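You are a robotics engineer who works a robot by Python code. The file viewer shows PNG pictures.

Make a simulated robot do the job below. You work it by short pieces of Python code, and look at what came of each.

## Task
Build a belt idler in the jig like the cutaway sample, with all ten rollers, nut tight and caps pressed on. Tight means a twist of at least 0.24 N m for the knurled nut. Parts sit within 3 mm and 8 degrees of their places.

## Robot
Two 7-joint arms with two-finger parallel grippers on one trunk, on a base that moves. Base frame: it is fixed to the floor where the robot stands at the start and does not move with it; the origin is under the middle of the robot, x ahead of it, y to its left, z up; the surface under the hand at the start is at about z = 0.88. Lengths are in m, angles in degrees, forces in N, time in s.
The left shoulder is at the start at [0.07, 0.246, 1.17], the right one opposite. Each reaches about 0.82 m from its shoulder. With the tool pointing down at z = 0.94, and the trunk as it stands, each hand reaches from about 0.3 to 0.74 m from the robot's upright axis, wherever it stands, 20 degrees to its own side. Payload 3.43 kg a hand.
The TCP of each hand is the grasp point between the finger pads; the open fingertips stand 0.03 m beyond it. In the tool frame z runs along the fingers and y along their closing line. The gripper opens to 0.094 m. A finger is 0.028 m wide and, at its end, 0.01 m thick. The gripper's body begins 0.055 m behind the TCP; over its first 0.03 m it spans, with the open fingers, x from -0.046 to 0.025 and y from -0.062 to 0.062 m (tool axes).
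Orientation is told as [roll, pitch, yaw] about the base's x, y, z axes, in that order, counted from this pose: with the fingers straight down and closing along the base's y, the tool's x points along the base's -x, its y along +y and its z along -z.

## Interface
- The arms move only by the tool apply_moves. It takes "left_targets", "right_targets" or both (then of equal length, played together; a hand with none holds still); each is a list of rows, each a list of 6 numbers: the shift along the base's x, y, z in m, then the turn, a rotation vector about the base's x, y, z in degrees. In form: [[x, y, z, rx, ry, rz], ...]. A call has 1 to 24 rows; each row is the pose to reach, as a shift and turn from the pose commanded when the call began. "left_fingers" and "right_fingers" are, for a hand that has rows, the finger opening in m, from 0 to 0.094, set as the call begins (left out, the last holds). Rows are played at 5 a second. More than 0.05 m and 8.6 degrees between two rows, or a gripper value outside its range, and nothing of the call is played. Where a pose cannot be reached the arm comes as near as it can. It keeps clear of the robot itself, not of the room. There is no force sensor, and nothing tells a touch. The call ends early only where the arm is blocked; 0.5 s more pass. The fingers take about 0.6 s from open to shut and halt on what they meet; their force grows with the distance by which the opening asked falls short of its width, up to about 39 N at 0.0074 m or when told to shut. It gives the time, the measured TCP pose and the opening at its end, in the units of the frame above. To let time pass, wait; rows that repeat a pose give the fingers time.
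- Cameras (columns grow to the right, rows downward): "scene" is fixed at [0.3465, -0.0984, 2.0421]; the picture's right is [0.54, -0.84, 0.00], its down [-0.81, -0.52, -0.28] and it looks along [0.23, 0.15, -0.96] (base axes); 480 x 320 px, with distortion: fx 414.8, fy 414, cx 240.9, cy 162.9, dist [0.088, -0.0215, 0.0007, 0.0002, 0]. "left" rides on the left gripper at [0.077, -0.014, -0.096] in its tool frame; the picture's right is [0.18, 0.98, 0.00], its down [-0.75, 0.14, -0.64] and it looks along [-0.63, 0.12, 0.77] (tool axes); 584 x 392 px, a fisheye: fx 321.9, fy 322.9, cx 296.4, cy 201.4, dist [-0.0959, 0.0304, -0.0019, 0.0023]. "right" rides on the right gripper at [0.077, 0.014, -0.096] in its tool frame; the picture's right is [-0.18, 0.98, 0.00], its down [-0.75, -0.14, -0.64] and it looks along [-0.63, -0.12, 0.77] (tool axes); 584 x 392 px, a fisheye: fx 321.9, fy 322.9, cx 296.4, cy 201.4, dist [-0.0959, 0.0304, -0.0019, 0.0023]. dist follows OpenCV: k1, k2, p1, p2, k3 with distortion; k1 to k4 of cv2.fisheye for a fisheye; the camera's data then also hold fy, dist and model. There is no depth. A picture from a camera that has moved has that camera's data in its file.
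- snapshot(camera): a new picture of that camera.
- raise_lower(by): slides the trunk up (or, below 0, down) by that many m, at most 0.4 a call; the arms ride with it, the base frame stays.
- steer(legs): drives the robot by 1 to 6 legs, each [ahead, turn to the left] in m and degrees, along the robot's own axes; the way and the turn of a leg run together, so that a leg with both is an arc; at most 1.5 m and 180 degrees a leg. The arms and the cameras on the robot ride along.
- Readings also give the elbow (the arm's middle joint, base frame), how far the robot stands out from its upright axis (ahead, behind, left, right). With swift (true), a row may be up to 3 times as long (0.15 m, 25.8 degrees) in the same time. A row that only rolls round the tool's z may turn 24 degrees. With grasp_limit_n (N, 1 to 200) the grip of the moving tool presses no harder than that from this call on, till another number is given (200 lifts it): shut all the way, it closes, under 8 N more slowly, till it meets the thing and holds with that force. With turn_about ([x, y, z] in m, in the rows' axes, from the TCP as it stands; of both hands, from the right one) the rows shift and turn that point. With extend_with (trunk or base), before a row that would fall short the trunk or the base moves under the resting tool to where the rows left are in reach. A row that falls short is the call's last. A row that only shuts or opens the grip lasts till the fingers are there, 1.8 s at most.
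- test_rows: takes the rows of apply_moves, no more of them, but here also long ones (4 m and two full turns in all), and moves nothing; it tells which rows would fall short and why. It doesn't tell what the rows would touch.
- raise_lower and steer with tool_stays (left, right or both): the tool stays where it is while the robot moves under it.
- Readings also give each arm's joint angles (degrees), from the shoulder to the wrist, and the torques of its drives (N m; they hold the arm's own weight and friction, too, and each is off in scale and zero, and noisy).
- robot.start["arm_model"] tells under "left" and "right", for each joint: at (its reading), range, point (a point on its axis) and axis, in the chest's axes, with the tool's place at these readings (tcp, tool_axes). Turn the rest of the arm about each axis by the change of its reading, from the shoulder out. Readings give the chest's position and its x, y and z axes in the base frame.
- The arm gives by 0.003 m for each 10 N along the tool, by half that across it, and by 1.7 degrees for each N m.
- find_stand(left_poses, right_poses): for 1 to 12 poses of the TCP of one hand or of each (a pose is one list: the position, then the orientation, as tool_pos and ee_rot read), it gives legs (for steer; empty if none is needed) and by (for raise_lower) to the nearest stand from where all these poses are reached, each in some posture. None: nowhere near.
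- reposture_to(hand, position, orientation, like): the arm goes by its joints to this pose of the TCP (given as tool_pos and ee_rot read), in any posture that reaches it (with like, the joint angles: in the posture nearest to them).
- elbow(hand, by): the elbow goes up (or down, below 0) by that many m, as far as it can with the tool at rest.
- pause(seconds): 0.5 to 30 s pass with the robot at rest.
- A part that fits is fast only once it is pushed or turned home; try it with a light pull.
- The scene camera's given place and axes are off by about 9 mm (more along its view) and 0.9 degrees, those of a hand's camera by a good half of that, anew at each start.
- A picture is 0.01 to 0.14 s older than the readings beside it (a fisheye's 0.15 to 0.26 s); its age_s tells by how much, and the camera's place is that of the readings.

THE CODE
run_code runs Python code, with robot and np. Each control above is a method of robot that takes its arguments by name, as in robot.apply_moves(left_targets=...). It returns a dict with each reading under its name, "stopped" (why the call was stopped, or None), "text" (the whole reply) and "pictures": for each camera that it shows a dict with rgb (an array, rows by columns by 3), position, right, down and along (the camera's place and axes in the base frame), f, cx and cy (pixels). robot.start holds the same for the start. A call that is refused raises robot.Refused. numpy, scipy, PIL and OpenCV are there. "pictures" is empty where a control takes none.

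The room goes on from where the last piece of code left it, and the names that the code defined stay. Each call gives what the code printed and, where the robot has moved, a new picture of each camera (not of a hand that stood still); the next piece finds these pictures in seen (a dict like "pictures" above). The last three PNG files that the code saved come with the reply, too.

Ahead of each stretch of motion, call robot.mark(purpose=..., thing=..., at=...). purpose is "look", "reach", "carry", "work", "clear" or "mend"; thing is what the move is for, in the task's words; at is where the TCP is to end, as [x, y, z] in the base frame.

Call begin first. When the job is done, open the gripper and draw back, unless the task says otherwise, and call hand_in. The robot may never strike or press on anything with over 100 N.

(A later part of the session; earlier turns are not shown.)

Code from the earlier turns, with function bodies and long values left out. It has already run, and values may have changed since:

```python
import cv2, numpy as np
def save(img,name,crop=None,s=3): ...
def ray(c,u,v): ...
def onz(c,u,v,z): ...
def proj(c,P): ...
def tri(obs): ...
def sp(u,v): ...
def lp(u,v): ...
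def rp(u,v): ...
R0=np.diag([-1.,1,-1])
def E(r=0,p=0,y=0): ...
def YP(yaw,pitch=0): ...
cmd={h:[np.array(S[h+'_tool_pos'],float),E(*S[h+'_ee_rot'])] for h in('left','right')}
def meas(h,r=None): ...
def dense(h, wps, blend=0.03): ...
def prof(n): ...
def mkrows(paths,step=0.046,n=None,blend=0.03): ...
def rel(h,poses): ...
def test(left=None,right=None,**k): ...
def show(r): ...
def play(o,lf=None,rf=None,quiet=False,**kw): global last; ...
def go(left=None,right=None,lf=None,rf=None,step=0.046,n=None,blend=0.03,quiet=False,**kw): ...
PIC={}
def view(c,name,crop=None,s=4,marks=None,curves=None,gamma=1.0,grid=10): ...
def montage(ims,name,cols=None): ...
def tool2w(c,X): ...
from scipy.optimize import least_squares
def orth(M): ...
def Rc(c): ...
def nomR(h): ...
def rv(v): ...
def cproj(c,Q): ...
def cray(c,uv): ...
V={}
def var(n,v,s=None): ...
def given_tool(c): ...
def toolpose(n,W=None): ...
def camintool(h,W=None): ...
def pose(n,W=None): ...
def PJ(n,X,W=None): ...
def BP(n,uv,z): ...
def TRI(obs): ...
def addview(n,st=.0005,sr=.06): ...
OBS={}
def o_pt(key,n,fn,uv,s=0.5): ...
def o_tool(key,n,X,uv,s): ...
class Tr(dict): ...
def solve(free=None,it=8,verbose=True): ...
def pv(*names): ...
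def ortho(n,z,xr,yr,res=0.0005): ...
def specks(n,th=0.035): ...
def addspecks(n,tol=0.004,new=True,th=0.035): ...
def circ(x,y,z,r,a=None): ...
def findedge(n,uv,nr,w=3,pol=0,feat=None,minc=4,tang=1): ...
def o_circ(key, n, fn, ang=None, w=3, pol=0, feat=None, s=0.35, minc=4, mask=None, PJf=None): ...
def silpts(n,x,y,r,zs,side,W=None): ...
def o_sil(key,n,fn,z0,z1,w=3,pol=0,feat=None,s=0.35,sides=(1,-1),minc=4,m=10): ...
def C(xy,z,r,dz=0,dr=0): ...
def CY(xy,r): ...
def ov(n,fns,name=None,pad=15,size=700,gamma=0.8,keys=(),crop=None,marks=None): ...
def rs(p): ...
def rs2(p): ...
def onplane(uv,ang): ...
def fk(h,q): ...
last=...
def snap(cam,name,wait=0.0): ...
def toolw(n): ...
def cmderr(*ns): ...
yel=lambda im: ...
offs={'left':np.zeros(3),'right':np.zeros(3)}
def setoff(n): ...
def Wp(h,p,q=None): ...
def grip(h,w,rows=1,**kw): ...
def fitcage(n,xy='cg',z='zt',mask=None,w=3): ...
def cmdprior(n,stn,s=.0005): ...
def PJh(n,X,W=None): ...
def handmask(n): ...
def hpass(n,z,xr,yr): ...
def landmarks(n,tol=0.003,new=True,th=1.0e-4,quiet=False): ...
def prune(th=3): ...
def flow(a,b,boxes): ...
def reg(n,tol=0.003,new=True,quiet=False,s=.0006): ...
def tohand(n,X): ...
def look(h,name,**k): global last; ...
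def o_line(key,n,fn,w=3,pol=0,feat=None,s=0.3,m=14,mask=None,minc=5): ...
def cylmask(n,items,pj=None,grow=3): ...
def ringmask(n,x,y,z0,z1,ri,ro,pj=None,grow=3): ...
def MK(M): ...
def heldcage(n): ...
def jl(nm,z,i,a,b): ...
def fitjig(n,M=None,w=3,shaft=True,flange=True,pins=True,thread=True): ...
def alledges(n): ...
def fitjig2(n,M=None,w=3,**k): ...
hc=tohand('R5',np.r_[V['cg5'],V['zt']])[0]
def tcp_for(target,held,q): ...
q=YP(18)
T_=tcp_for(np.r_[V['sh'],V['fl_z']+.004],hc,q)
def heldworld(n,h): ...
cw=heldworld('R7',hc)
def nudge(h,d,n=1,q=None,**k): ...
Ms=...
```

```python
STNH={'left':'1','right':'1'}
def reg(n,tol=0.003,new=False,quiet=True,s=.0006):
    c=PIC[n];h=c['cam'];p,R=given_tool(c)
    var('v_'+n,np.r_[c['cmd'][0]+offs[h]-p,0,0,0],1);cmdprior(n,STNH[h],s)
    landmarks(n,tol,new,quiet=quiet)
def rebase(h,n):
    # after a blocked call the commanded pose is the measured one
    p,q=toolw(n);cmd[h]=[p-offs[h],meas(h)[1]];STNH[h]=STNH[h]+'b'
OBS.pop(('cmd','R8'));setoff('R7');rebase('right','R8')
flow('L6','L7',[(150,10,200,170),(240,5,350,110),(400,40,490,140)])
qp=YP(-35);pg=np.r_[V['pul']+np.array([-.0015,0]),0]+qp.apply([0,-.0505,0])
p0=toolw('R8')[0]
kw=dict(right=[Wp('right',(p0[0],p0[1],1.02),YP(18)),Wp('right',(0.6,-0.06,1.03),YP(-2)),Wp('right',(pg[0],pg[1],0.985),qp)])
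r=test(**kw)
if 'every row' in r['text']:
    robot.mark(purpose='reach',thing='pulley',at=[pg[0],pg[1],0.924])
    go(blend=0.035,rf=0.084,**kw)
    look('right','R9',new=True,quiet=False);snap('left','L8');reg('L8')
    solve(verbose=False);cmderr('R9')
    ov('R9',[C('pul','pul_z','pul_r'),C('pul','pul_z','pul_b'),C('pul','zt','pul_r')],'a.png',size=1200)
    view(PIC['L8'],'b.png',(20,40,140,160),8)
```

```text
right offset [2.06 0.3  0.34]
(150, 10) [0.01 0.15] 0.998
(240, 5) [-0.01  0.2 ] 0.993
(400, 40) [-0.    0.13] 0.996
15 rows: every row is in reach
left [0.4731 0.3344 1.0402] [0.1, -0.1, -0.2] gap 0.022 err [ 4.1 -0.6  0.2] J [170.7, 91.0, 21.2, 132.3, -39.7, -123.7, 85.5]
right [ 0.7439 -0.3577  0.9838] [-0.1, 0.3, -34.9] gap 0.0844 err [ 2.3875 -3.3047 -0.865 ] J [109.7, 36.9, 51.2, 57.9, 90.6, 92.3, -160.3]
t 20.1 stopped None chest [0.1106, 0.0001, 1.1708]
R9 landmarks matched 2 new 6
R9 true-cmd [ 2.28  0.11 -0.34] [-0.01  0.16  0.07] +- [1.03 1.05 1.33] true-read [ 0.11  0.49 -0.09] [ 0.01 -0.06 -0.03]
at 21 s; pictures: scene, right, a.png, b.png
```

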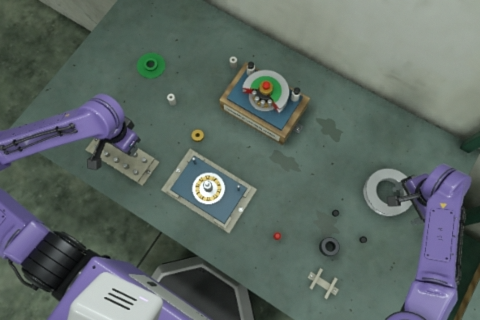

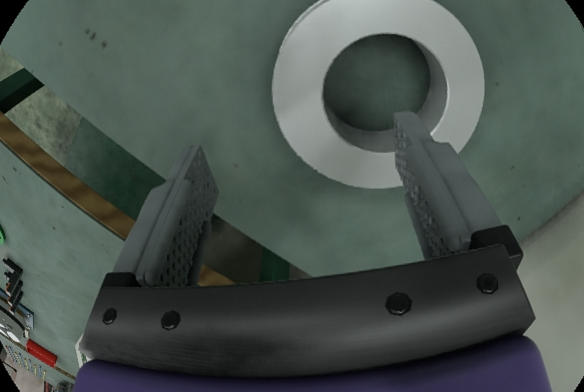

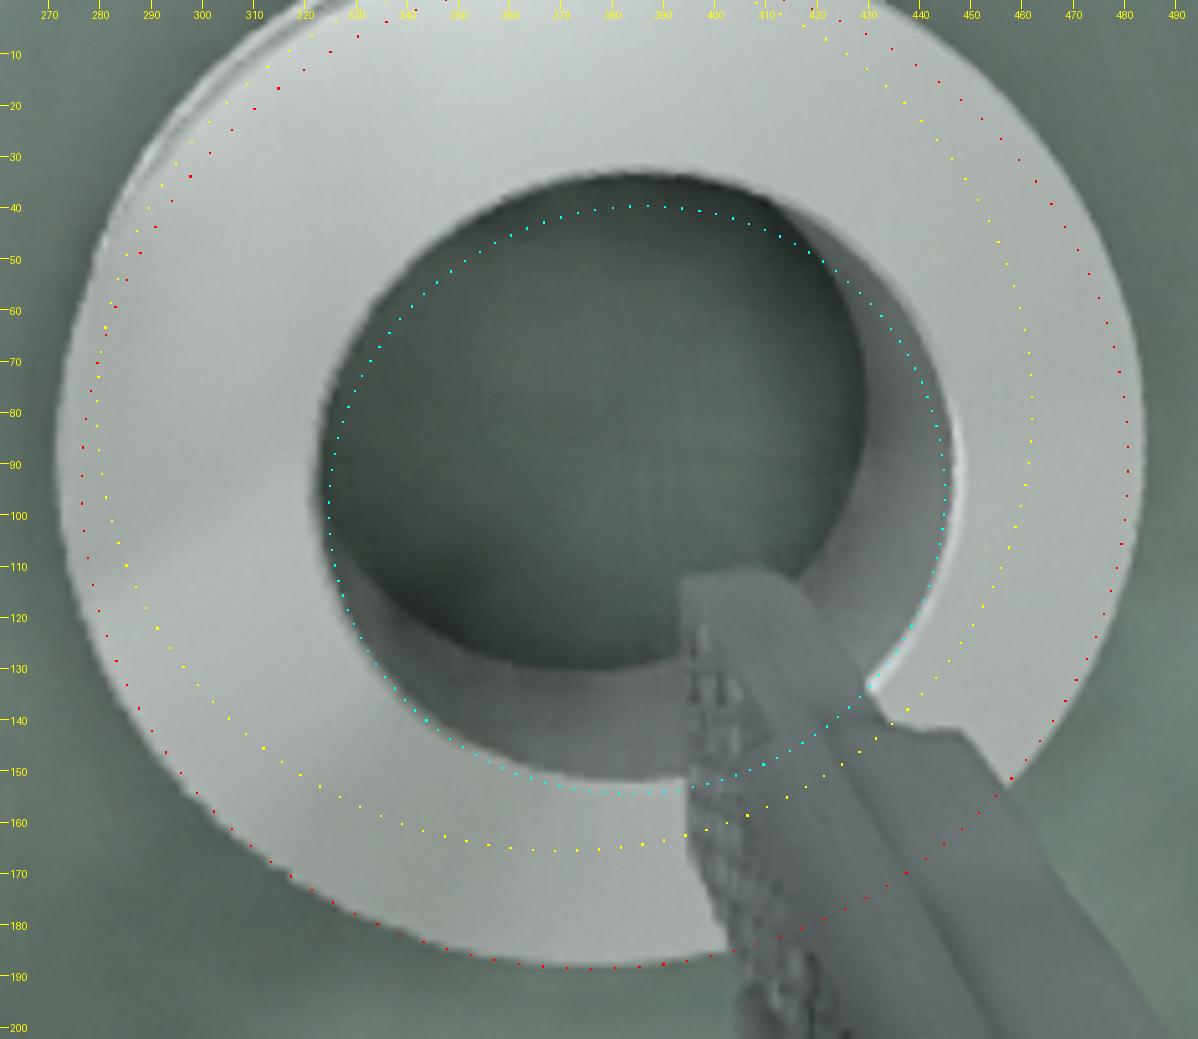

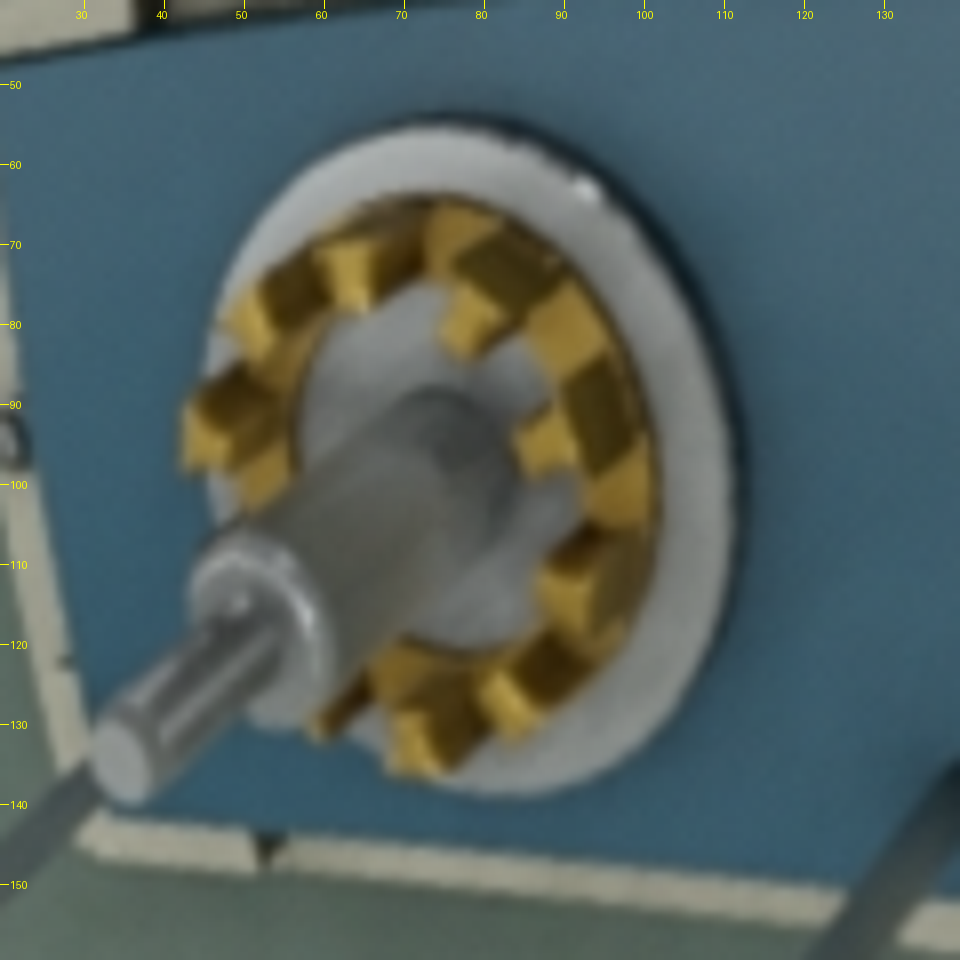

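```python
def azim(n,xy): return np.degrees(np.arctan2(*(np.array(xy)[:2]-pose(n)[0][:2])[::-1]))
old={k:OBS.pop(k) for k in list(OBS) if k[0].startswith('pul')}
V['pul']+=np.array([-.003,.001]);V['pul_r'][0]=.0655;V['pul_b'][0]=.038
def fitpul(n,xy='pul',zt_='zt',ztop='pul_z',w=3,M=None,bot=True):
    M=handmask(n) if M is None else M|handmask(n)
    a0=azim(n,V[xy]);mk=MK(M)
    o_circ(xy+'_b',n,C(xy,ztop,'pul_b',dz=-.0004,dr=.0002),a0+180+np.arange(-96,97,6),w=w,pol=1,mask=mk,s=.4)
    o_circ(xy+'_bf',n,C(xy,ztop,'pul_b',dz=-.0007),a0+np.arange(-78,79,6),w=w,pol=1,mask=mk,s=.7)
    o_circ(xy+'_t',n,C(xy,ztop,'pul_r',dz=-.0005),a0+np.arange(-110,111,5),w=w,pol=-1,mask=mk,s=.4)
    if bot: o_circ(xy+'_bb',n,C(xy,zt_,'pul_b',dz=.0005),a0+np.arange(-70,71,5),w=w,pol=1,mask=mk,s=.4)
for w in(5,3,2):
    fitpul('R9',w=w);solve(['pul','pul_z','pul_r','pul_b','v_R9'],verbose=False)
pv('pul','pul_z','pul_r','pul_b','zt');cmderr('R9')
for n in('R1','R3','R6'):
    mk=MK(handmask(n));a0=azim(n,V['pul'])
    o_circ('pul_b',n,C('pul','pul_z','pul_b',dz=-.0004,dr=.0002),a0+180+np.arange(-80,81,6),w=2,pol=1,mask=mk,s=.6)
    o_circ('pul_bot',n,C('pul','zt','pul_r',dz=.0005),a0+180+np.arange(-70,71,6),w=2,pol=-1,mask=mk,s=.6)
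addspecks('R9',.004,False)
solve();pv('pul','pul_z','pul_r','pul_b','zt');cmderr('R9')
ov('R9',[C('pul','pul_z','pul_r',dz=-.0005),C('pul','pul_z','pul_b'),C('pul','zt','pul_b')],'a.png',size=1200,keys=['pul'])
```

```text
pul [ 771.37 -310.92] +- [0.16 0.13]
pul_z [907.59] +- [0.25]
pul_r [65.34] +- [0.14]
pul_b [37.67] +- [0.06]
zt [877.32] +- [0.64]
R9 true-cmd [ 2.28  0.15 -0.33] [-0.03  0.15  0.07] +- [0.19 0.18 0.14] true-read [ 0.12  0.53 -0.08] [-0.01 -0.07 -0.03]
R9 specks 15 matched 3
cost 632.1 N 674 bad [(('sp10', 'scene0'), 2.0), (('sp21', 'scene0'), 2.9), (('sp21', 'scene1'), 1.9), (('lm41', 'R3'), 2.3), (('lm62', 'R1'), 2.5), (('lm30', 'right0'), 2.8), (('lm84', 'right0'), 2.9), (('lm18', 'R6'), 2.1), (('lm133', 'R6'), 2.7), (('sht', 'L4'), 2.2), (('thr-1', 'L2'), 1.9), (('thr+1', 'L2'), 2.3), (('lm137', 'R7'), 2.1), (('lm140', 'R7'), 2.7), (('lm128', 'L6'), 2.0), (('lm137', 'R8'), 4.8), (('lm144', 'R8'), 2.6), (('pul_bot', 'R6'), 2.6)]
pul [ 771.92 -311.55] +- [0.86 0.8 ]
pul_z [908.44] +- [0.64]
pul_r [64.87] +- [0.2]
pul_b [37.56] +- [0.11]
zt [877.44] +- [0.63]
R9 true-cmd [ 3.09 -0.43 -0.3 ] [-0.04  0.23 -0.06] +- [0.8  0.78 0.6 ] true-read [ 0.93 -0.05 -0.05] [-0.01  0.01 -0.17]
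at 21 s; pictures: a.png
```

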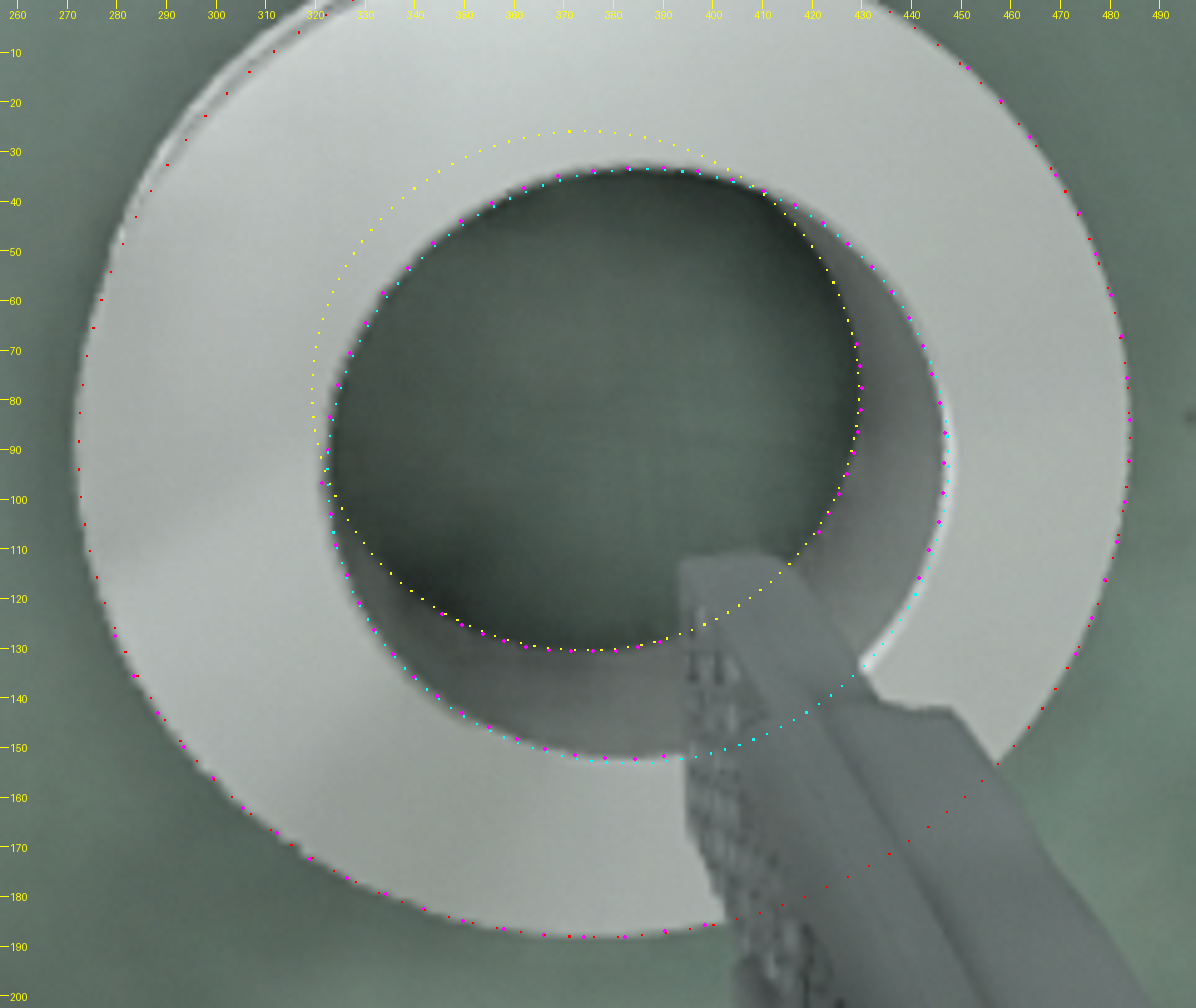

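```python
def toolplane(n,uv,x=0.014):
    o,Q=camintool(PIC[n]['cam']);D=cray(PIC[n],uv)@Q.T;return o+D*((x-o[0])/D[:,0])[:,None]
pts=np.array([(393.3,112),(408,110),(415,113.5),(423,124),(430,134),(434,140),(447.5,142),(457,154),(470,176),(485,201)])
for x in(.014,.011):
    X=toolplane('R9',pts,x);print(np.c_[(X[:,1]-PIC['R9']['gap']/2)*1000,(0.03-X[:,2])*1000].round(1).tolist())
view(PIC['L8'],'a.png',(210,100,430,260),6,gamma=.7,marks=PJh('L8',[[a*.014,b*.011,-.03] for a in(1,-1) for b in(1,-1)]))
```

```text
[[0.2, -0.1], [7.0, -0.7], [8.9, 3.3], [9.0, 13.3], [8.9, 21.6], [8.9, 26.1], [13.5, 28.4], [13.8, 36.5], [13.1, 49.0], [12.8, 60.8]]
[[1.7, -6.4], [8.9, -7.0], [10.9, -2.8], [11.0, 7.7], [10.9, 16.4], [10.9, 21.2], [15.7, 23.6], [16.0, 32.1], [15.3, 45.3], [15.0, 57.7]]
at 21 s; pictures: a.png
```

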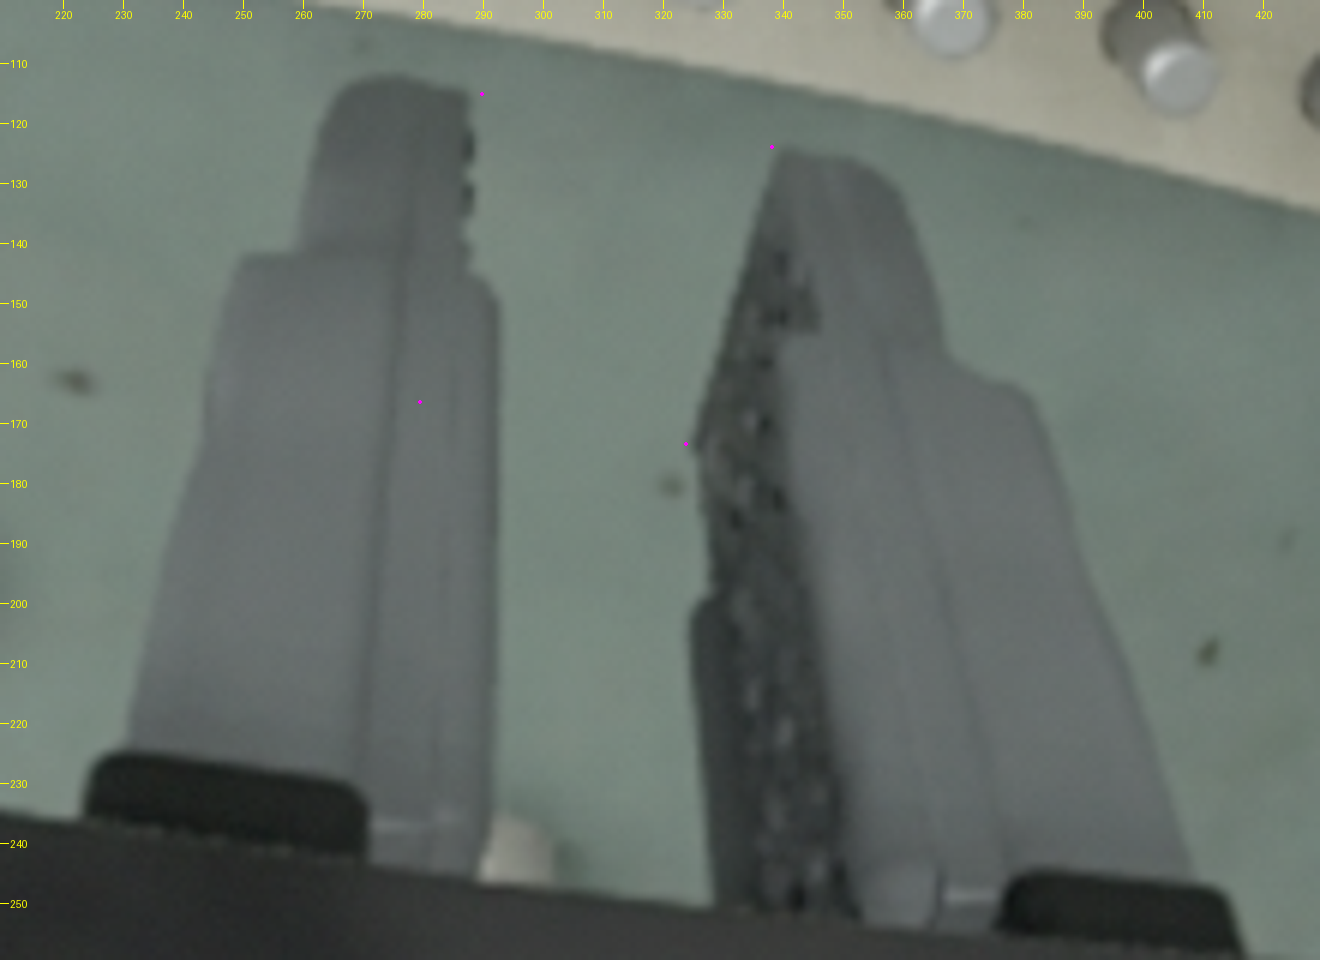

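```python
var('pad',[0.0005,0.014],np.array([.001,.0005]))
def o_tip(i,n,uv,s):
    h=PIC[n]['cam'];sx,sy=[(1,1),(1,-1),(-1,1),(-1,-1)][i];g=PIC[n]['gap']/2;uv=np.array(uv)
    def f(W):
        o,Q=camintool(h,W);X=np.array([[sx*W['pad'][1],sy*(g+W['pad'][0]),.03]]);return ((cproj(PIC[n],(X-o)@Q)[0]-uv)/np.array(s)).ravel()
    f.rob=50;OBS[('tip%d'%i,n)]=f
for n,L_ in(('R1',[((403.8,111.2),(.4,.5)),((190.7,146.4),(.4,.5)),((405,164),(.6,3)),((209.5,193.3),(.6,1))]),('left0',[((408.6,140.2),(.4,.5)),((209.7,104.2),(.4,.5)),((390.8,184.3),(.6,1.2)),((207.3,155),(.6,3))]),('L8',[((338.8,124.3),(.4,.5)),((287.4,114.7),(.4,.5)),((325.2,173),(.5,1.2))])):
    for i,(uv,s) in enumerate(L_): o_tip(i,n,uv,s)
prune();solve();pv('pad','he_left','he_right','zt','fl_z','fa_z','sh','pul','pul_z')
cmderr('left0','L4','L8','right0','R5','R6','R7','R9')
print('held z at pick',tohand('R5',np.r_[V['cg5'],V['zt']])*1000)
for h in('left','right'):
    D=np.array([toolpose(n)[1].T@(PIC[n]['tcp'][0]-given_tool(PIC[n])[0]) for n in PIC if PIC[n]['cam']==h and 'v_'+n in V]);print(h,D.mean(0)*1000,D.std(0)*1000)
```

```text
cost 620.4 N 676 bad [(('sp10', 'scene0'), 2.0), (('sp21', 'scene0'), 2.9), (('sp21', 'scene1'), 1.9), (('lm41', 'R3'), 2.3), (('lm62', 'R1'), 2.5), (('lm30', 'right0'), 2.8), (('lm84', 'right0'), 2.8), (('lm18', 'R6'), 2.1), (('lm133', 'R6'), 2.7), (('sht', 'L4'), 2.2), (('thr-1', 'L2'), 1.9), (('thr+1', 'L2'), 2.3), (('lm140', 'R7'), 2.7), (('lm128', 'L6'), 2.0), (('lm144', 'R8'), 2.5), (('pul_bot', 'R6'), 2.6)]
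pad [ 0.99 13.84] +- [0.15 0.17]
he_left [-2.18 -5.6  -5.52] [-0.54  0.13 -0.17] +- [0.38 0.2  0.58] [0.06 0.06 0.06]
he_right [-4.93 -0.69  3.68] [ 0.41 -0.47 -0.17] +- [0.35 0.18 0.5 ] [0.05 0.05 0.06]
zt [880.34] +- [0.77]
fl_z [902.44] +- [0.76]
fa_z [903.09] +- [0.82]
sh [508.43 120.59] +- [0.57 0.46]
pul [ 770.5 -311.1] +- [0.91 0.81]
pul_z [911.31] +- [0.77]
left0 true-cmd [0.25 0.95 1.16] [ 0.04 -0.01  0.04] +- [0.62 0.57 0.65] true-read [ 0.2  -0.04 -0.48] [ 0.08 -0.04  0.06]
L4 true-cmd [1.17 1.29 0.97] [ 0.11 -0.07 -0.11] +- [0.56 0.57 0.53] true-read [-0.42  0.06  0.07] [-0.04 -0.1   0.05]
L8 true-cmd [1.3  1.47 1.03] [ 0.07  0.01 -0.1 ] +- [0.57 0.59 0.55] true-read [-0.09  0.23  0.14] [-0.08 -0.02  0.05]
right0 true-cmd [1.27 1.2  0.27] [ 0.08 -0.16 -0.01] +- [0.63 0.67 0.61] true-read [-0.49  0.64 -0.  ] [-0.   -0.11 -0.02]
R5 true-cmd [ 2.65  0.75 -0.25] [-0.01  0.15  0.11] +- [0.56 0.56 0.53] true-read [ 0.14 -0.32  0.85] [ 0.06 -0.03  0.03]
R6 true-cmd [2.98 0.85 1.12] [ 0.04 -0.22 -0.06] +- [0.48 0.47 0.5 ] true-read [0.63 0.59 1.14] [ 0.06 -0.02 -0.01]
R7 true-cmd [1.84 0.39 0.57] [-0.05 -0.23 -0.1 ] +- [0.48 0.47 0.52] true-read [-1.33 -0.48 -0.99] [0.06 0.07 0.07]
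R9 true-cmd [ 2.57 -0.84 -0.17] [-0.04  0.23 -0.06] +- [0.79 0.78 0.6 ] true-read [ 0.41 -0.46  0.08] [-0.02  0.01 -0.16]
held z at pick [[ -1.4421  -0.2471 -29.6907]]
left [-1.5722 -1.394   0.8466] [1.2403 0.5611 0.2979]
right [ 0.5263 -1.1568  0.1593] [1.3288 0.8801 1.2004]
at 21 s; pictures: none, as the robot has not moved
```

```python
setoff('R9');setoff('L8')
pg=np.r_[V['pul'],V['pul_z'][0]-.0145+.03]+qp.apply([0,-.0499,0]);print(pg)
go(right=[Wp('right',pg+[0,0,.025],qp),Wp('right',pg,qp)],rf=0.044,step=0.025,quiet=True)
r=grip('right',0.0,rows=2);print(r['right_joint torques'])
snap('right','R10');reg('R10',tol=.003)
var('pul10',V['pul'])
for w in(4,2):
    fitpul('R10','pul10',w=w);solve(verbose=False)
cmderr('R9','R10');pv('pul','pul10','pul_z','pul_r','pul_b')
hp=tohand('R10',np.r_[V['pul10'],V['zt']])[0];print('held',hp*1000)
ov('R10',[C('pul10','pul_z','pul_r',dz=-.0005),C('pul10','pul_z','pul_b'),C('pul10','zt','pul_b')],'a.png',size=1200,keys=['pul'])
```

```text
right offset [ 2.57 -0.84 -0.17]
left offset [1.3  1.47 1.03]
[ 0.7419 -0.352   0.9268]
left [0.4731 0.3343 1.0403] [0.1, -0.1, -0.2] gap 0.022 err [ 4.1 -0.7  0.3] J [170.7, 91.0, 21.2, 132.3, -39.7, -123.7, 85.5]
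right [ 0.7416 -0.3529  0.9273] [-0.2, 0.2, -35.0] gap 0.0296 err [ 2.2927 -1.7721  0.3217] J [103.5, 37.0, 52.3, 58.4, 91.0, 85.3, -156.2]
t 22.7 stopped None chest [0.1106, -0.0001, 1.1708]
[17.46, -1.46, 6.67, -2.9, 0.33, 0.2, -0.13]
R9 true-cmd [ 2.67 -0.94  0.1 ] [-0.04  0.19 -0.06] +- [0.74 0.73 0.57] true-read [ 0.51 -0.56  0.35] [-0.02 -0.03 -0.16]
R10 true-cmd [ 1.92 -0.39  0.22] [-0.03  0.2  -0.11] +- [0.76 0.75 0.55] true-read [ 0.23 -0.35 -0.06] [-0.14  0.06 -0.09]
pul [ 770.83 -311.24] +- [0.84 0.75]
pul10 [ 770.08 -310.76] +- [0.88 0.78]
pul_z [910.97] +- [0.74]
pul_r [65.15] +- [0.17]
pul_b [37.6] +- [0.1]
held [  0.2878  50.0453 -46.744 ]
at 23 s; pictures: scene, right, a.png
```

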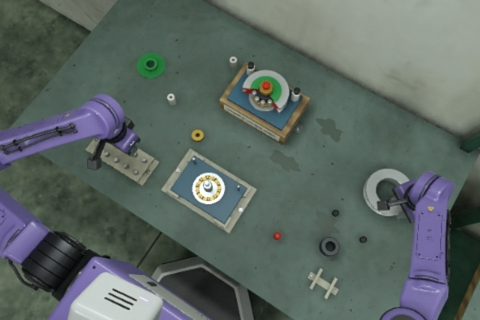

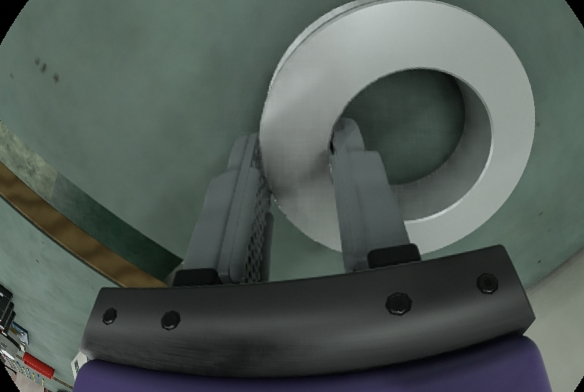

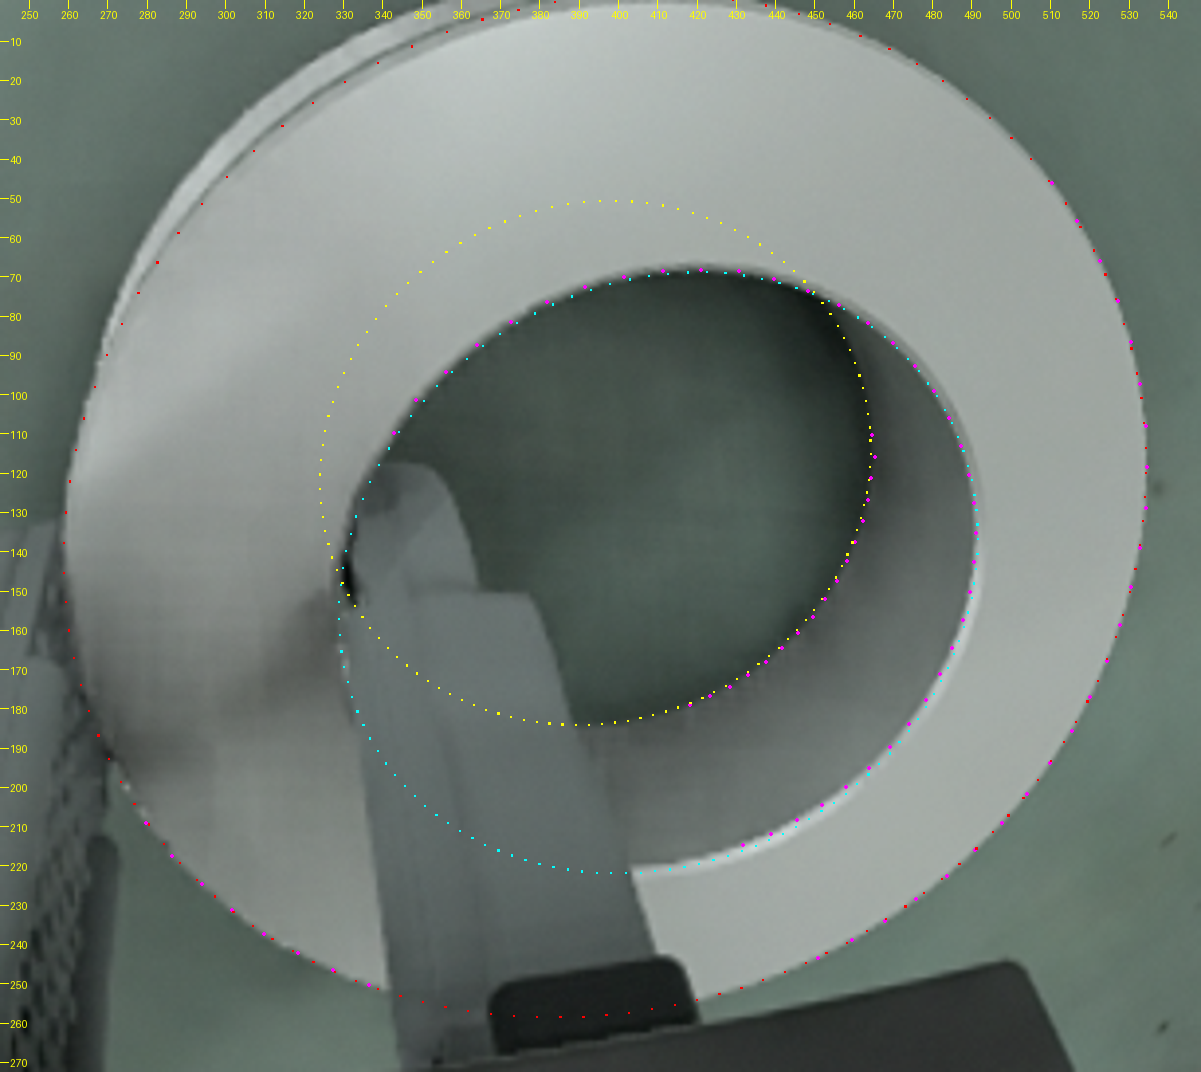

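```python
tg=tcp_for(np.r_[V['sh'],V['fa_z']],hp,qp)
robot.mark(purpose='carry',thing='pulley',at=list(tg))
nudge('right',(0,0,.03),n=3,quiet=True)
look('right','R11');print(last['right_joint torques'],last['right_finger_gap'],last['right_ee_rot'])
# held ring with tilt
def heldfit(n,key,h0,circs,w=3,tilt0=(0,0),M=None,tiltsig=0.1,prior=None):
    # circs: (dz,r,angles rel. to the far direction,pol,sigma); fits position and tilt in the hand frame
    M=handmask(n) if M is None else M
    o=camintool(PIC[n]['cam'])[0]@R0;p=np.r_[h0,tilt0]
    def pts(p,dz,r,a): return p[:3]+circ(0,0,dz,r,a)@rv(np.array([p[3],p[4],0])).T
    for ww in(w,min(w,2)):
        E_=[];a0=np.degrees(np.arctan2(p[1]-o[1],p[0]-o[0]))
        for c_ in circs:
            dz,r,a,pol,s=c_[:5];feat=c_[5] if len(c_)>5 else None
            a=a0+np.array(a,float);uv=PJh(n,pts(p,dz,r,a));tg=PJh(n,pts(p,dz,r,a+.5))-uv;tg/=np.linalg.norm(tg,axis=1)[:,None]
            nr=np.c_[tg[:,1],-tg[:,0]];nr*=np.sign((nr*(PJh(n,pts(p,dz,r*1.02,a))-uv)).sum(1))[:,None]
            e,i=findedge(n,uv,nr,ww,pol,feat);k=np.array([MK(M)(*q) for q in e],bool)
            if k.sum(): E_.append((dz,r,a[i][k],e[k],nr[i][k],s))
        def res(p): return np.concatenate([((PJh(n,pts(p,dz,r,a))-e)*nr).sum(1)/s for dz,r,a,e,nr,s in E_]+[p[3:]/tiltsig]+([prior(p)] if prior else []))
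        q=least_squares(res,p,loss='soft_l1',x_scale=[1e-3]*3+[1e-2]*2);p=q.x
    sd=np.sqrt(np.diag(np.linalg.pinv(q.jac.T@q.jac)))
    print(key,'held',(p[:3]*1000).round(2),'tilt',np.degrees(p[3:]).round(2),'+-',(sd[:3]*1000).round(2),np.degrees(sd[3:]).round(2),'rms',np.sqrt(np.mean(q.fun**2)).round(2),len(q.fun))
    HF[n]=([PJh(n,pts(p,c_[0],c_[1],np.arange(0,360,3.))) for c_ in circs],np.vstack([e[3] for e in E_]))
    return p
HF={}
H=V['pul_z'][0]-V['zt'][0];rb=V['pul_b'][0];ro=V['pul_r'][0]
PC=[(H-.0004,rb+.0002,180+np.arange(-96,97,4),0,.4),(H-.0005,ro,np.arange(-110,111,4),0,.4),(.0005,rb,np.arange(-70,71,4),0,.4),(H-.0007,rb,np.arange(-78,79,6),1,.8)]
p10=heldfit('R10','pulley',hp,PC);p11=heldfit('R11','pulley',hp,PC,w=5)
view(PIC['R11'],'a.png',(240,0,560,280),4,marks=HF['R11'][1],curves=HF['R11'][0])
```

```text
[21.27, -1.91, 8.32, -4.32, 0.28, 0.0, -0.07] 0.0296 [-0.3, -0.1, -34.8]
pulley held [  0.23  50.02 -46.7 ] tilt [ 0.37 -0.09] +- [0.07 0.05 0.09] [0.08 0.08] rms 0.61 117
pulley held [  0.11  49.95 -46.66] tilt [ 0.4  -0.12] +- [0.07 0.05 0.08] [0.08 0.09] rms 0.66 116
at 26 s; pictures: scene, right, a.png
```

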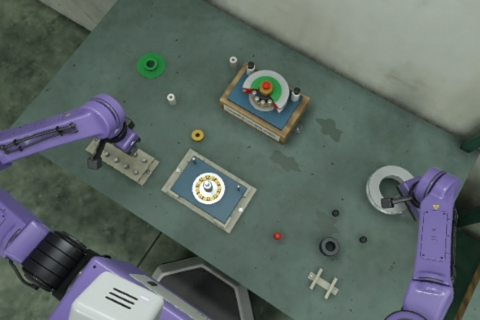

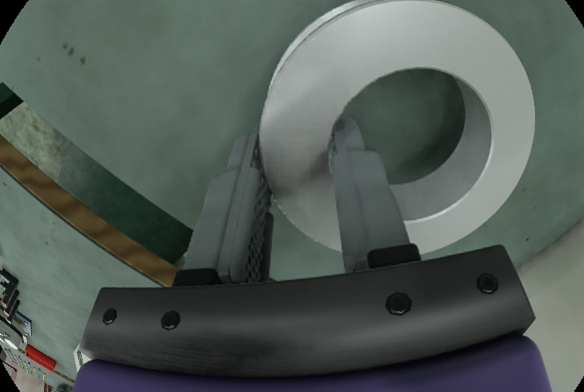

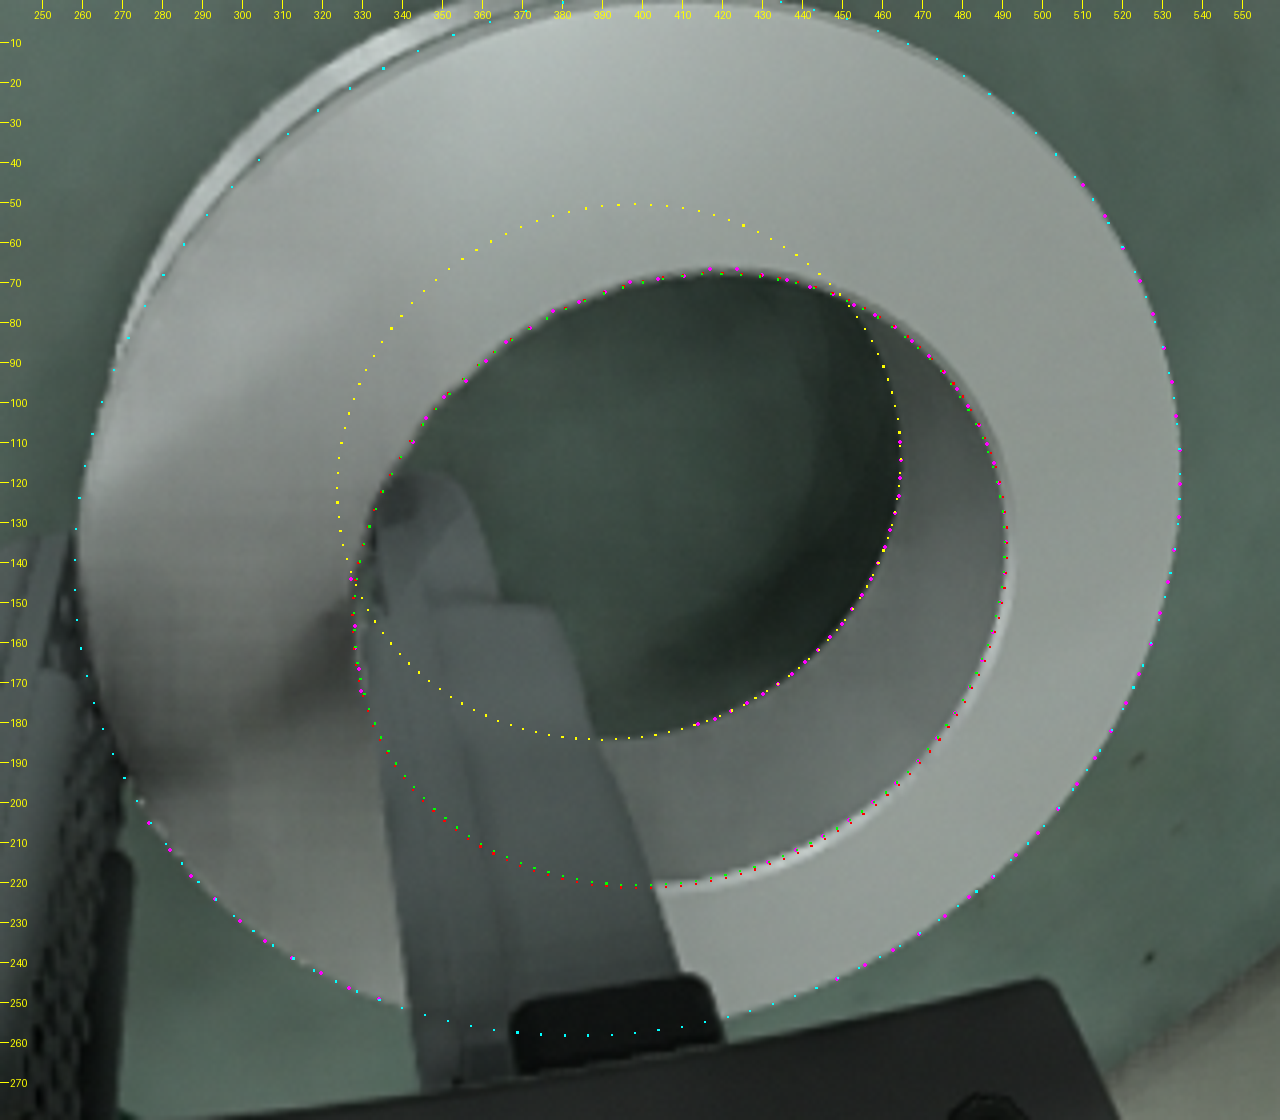

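```python
hp=p11[:3];offs['right']=np.array([.0024,.0005,.0005])
tg=tcp_for(np.r_[V['sh'],V['fa_z']],hp,qp)
go(right=[Wp('right',(0.72,-0.315,1.035),qp),Wp('right',tg+[0,0,.085],qp)],blend=0.05,quiet=True)
go(right=[Wp('right',tg+[0,0,.019],qp)],step=0.022)
look('right','R12');snap('left','L9');reg('L9')
p12=heldfit('R12','pulley',hp,PC,w=3)
def heldpul(n,p): return ringmask(n,p[0],p[1],p[2],p[2]+H,rb,ro,PJh)
for w in(3,2):
    fitjig2('R12',heldpul('R12',p12),w=w,shaft=False,flange=False,thread=False);solve(verbose=False)
cmderr('R12')
pw=heldworld('R12',p12[:3]);print('pulley - axle',(pw-np.r_[V['sh'],V['fa_z']])*1000,'cage-axle',(V['cgj']-V['sh'])*1000)
view(PIC['R12'],'a.png',(60,0,584,290),3,marks=alledges('R12'),curves=[PJ('R12',circ(*C('sh','sh_z','th_r')(V))),PJ('R12',circ(*C('sh','shs_z','sh_r')(V))),PJ('R12',circ(*C('cgj','fa_z','cg_ri')(V)))],gamma=.8)
view(PIC['L9'],'b.png',(0,0,200,190),5,curves=[PJ('L9',circ(*C('sh','fl_z','fl_r')(V))),PJ('L9',circ(*pw,ro)),PJ('L9',circ(pw[0],pw[1],pw[2]+H,ro)),PJ('L9',circ(pw[0],pw[1],pw[2]+H,rb))])
```

```text
left [0.4709 0.3355 1.0398] [0.0, 0.0, -0.2] gap 0.022 err [ 1.9  0.5 -0.2] J [170.7, 90.8, 21.4, 132.2, -39.3, -123.8, 85.6]
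right [0.4801 0.0799 0.9696] [-0.1, 0.0, -34.7] gap 0.0296 err [2.8389 0.6397 1.3937] J [114.1, 3.0, 68.9, 101.7, 88.8, 79.7, -78.1]
t 30.5 stopped None chest [0.1112, -0.0002, 1.1679]
pulley held [  0.1   50.05 -46.99] tilt [ 0.34 -0.6 ] +- [0.09 0.05 0.1 ] [0.1 0.1] rms 1.41 116
R12 true-cmd [1.9  0.55 1.01] [-0.14 -0.01  0.22] +- [0.47 0.5  0.47] true-read [-1.17 -0.94  0.4 ] [-0.04  0.02 -0.03]
pulley - axle [-0.6977  0.1582 18.8973] cage-axle [-0.5551  0.0125]
at 31 s; pictures: scene, right, a.png, b.png
```

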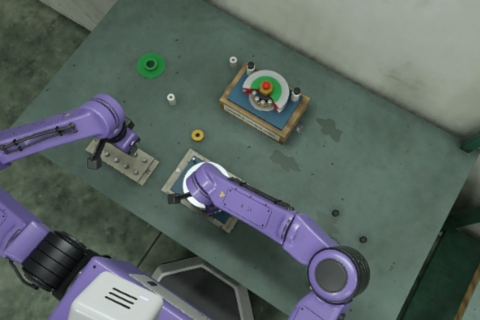

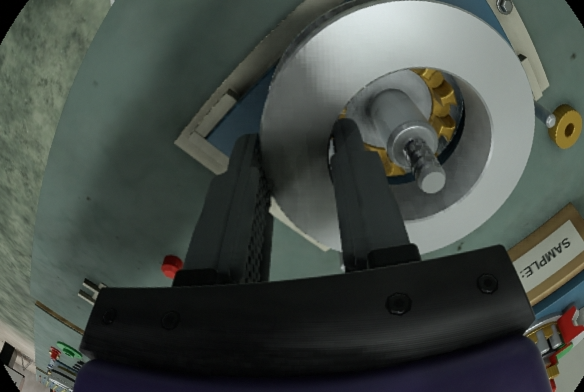

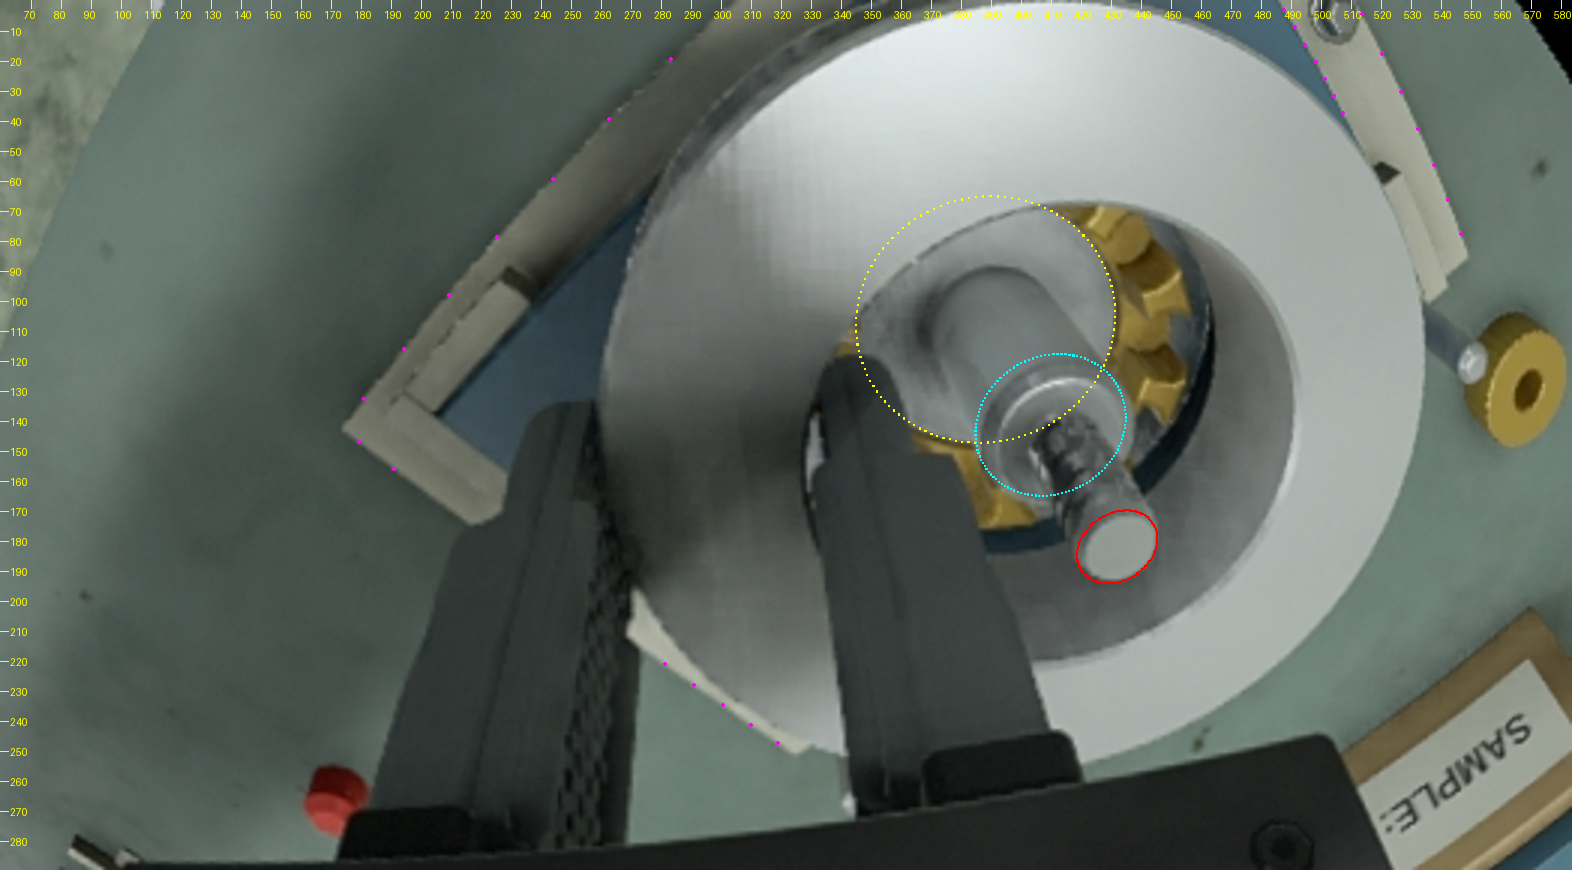

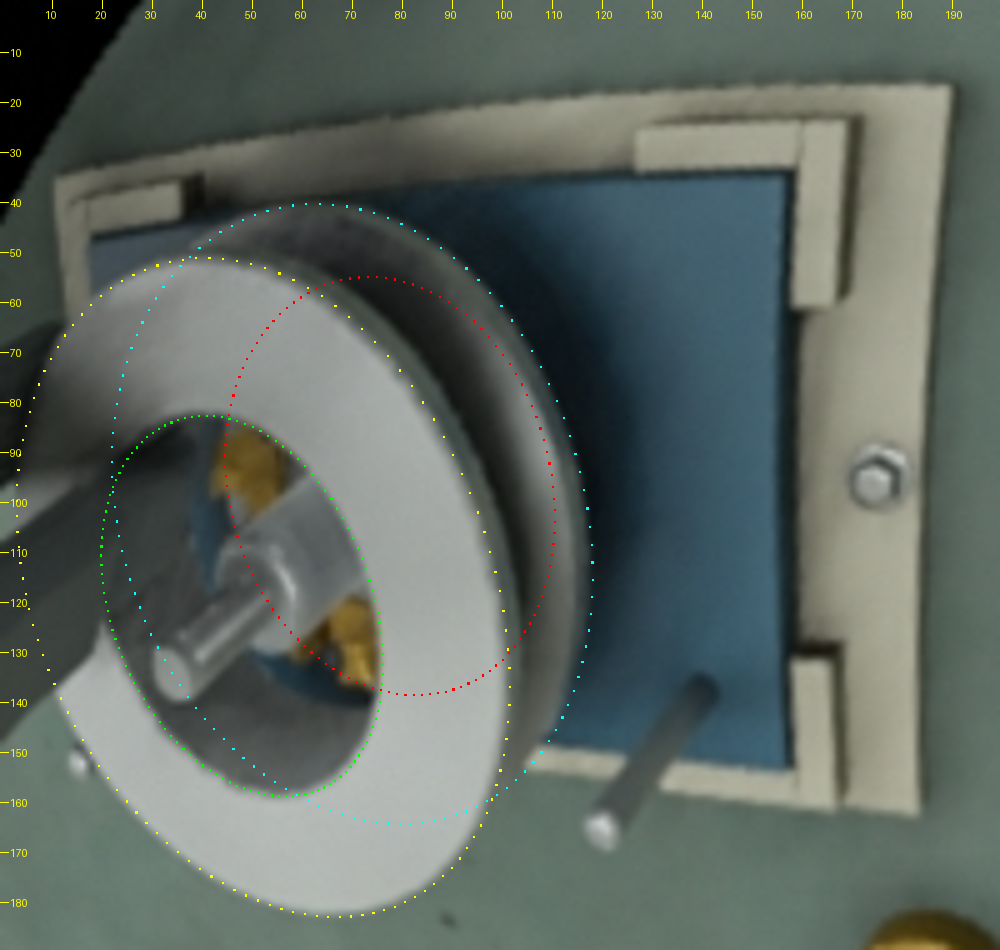

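```python
V['shs_z'][0]+=.003
c0=cmd['right'][0].copy()
go(right=[(c0+[.0006,-.0001,-.004],None),(c0+[.0006,-.0001,-.0187],None)],step=0.005,blend=.002,quiet=True)
look('right','R13');snap('left','L10');reg('L10');print(last['right_joint torques'],last['stopped'])
p13=heldfit('R13','pulley',hp,PC,w=3)
for w in(3,2):
    fitjig2('R13',heldpul('R13',p13),w=w,shaft=False,flange=False,thread=False);solve(verbose=False)
cmderr('R12','R13')
pw=heldworld('R13',p13[:3]);print('pulley - axle',(pw-np.r_[V['sh'],V['fa_z']])*1000,'cage-axle',(V['cgj']-V['sh'])*1000)
view(PIC['R13'],'a.png',(300,40,520,240),6,marks=alledges('R13'),curves=[PJ('R13',circ(*C('sh','sh_z','th_r')(V))),PJ('R13',circ(*C('sh','shs_z','sh_r')(V))),PJ('R13',circ(*C('cgj','fa_z','cg_ri')(V)))],gamma=.8)
view(PIC['L10'],'b.png',(0,0,200,190),5,curves=[PJ('L10',circ(*pw,ro)),PJ('L10',circ(pw[0],pw[1],pw[2]+H,ro)),PJ('L10',circ(pw[0],pw[1],pw[2]+H,rb))])
```

```text
[15.13, 4.15, 9.81, -3.56, 0.03, -0.14, -0.05] None
pulley held [ -0.13  49.83 -46.51] tilt [-0.12 -0.51] +- [0.1  0.07 0.11] [0.12 0.12] rms 1.79 101
R12 true-cmd [1.97 0.52 0.99] [-0.14 -0.01  0.21] +- [0.46 0.48 0.45] true-read [-1.1  -0.97  0.38] [-0.04  0.02 -0.04]
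R13 true-cmd [2.33 0.66 1.53] [-0.08  0.05  0.21] +- [0.46 0.48 0.46] true-read [-0.42 -0.51  0.23] [ 0.01 -0.04  0.  ]
pulley - axle [-0.0623  0.2019  1.1929] cage-axle [-0.5429  0.0108]
at 33 s; pictures: scene, right, a.png, b.png
```

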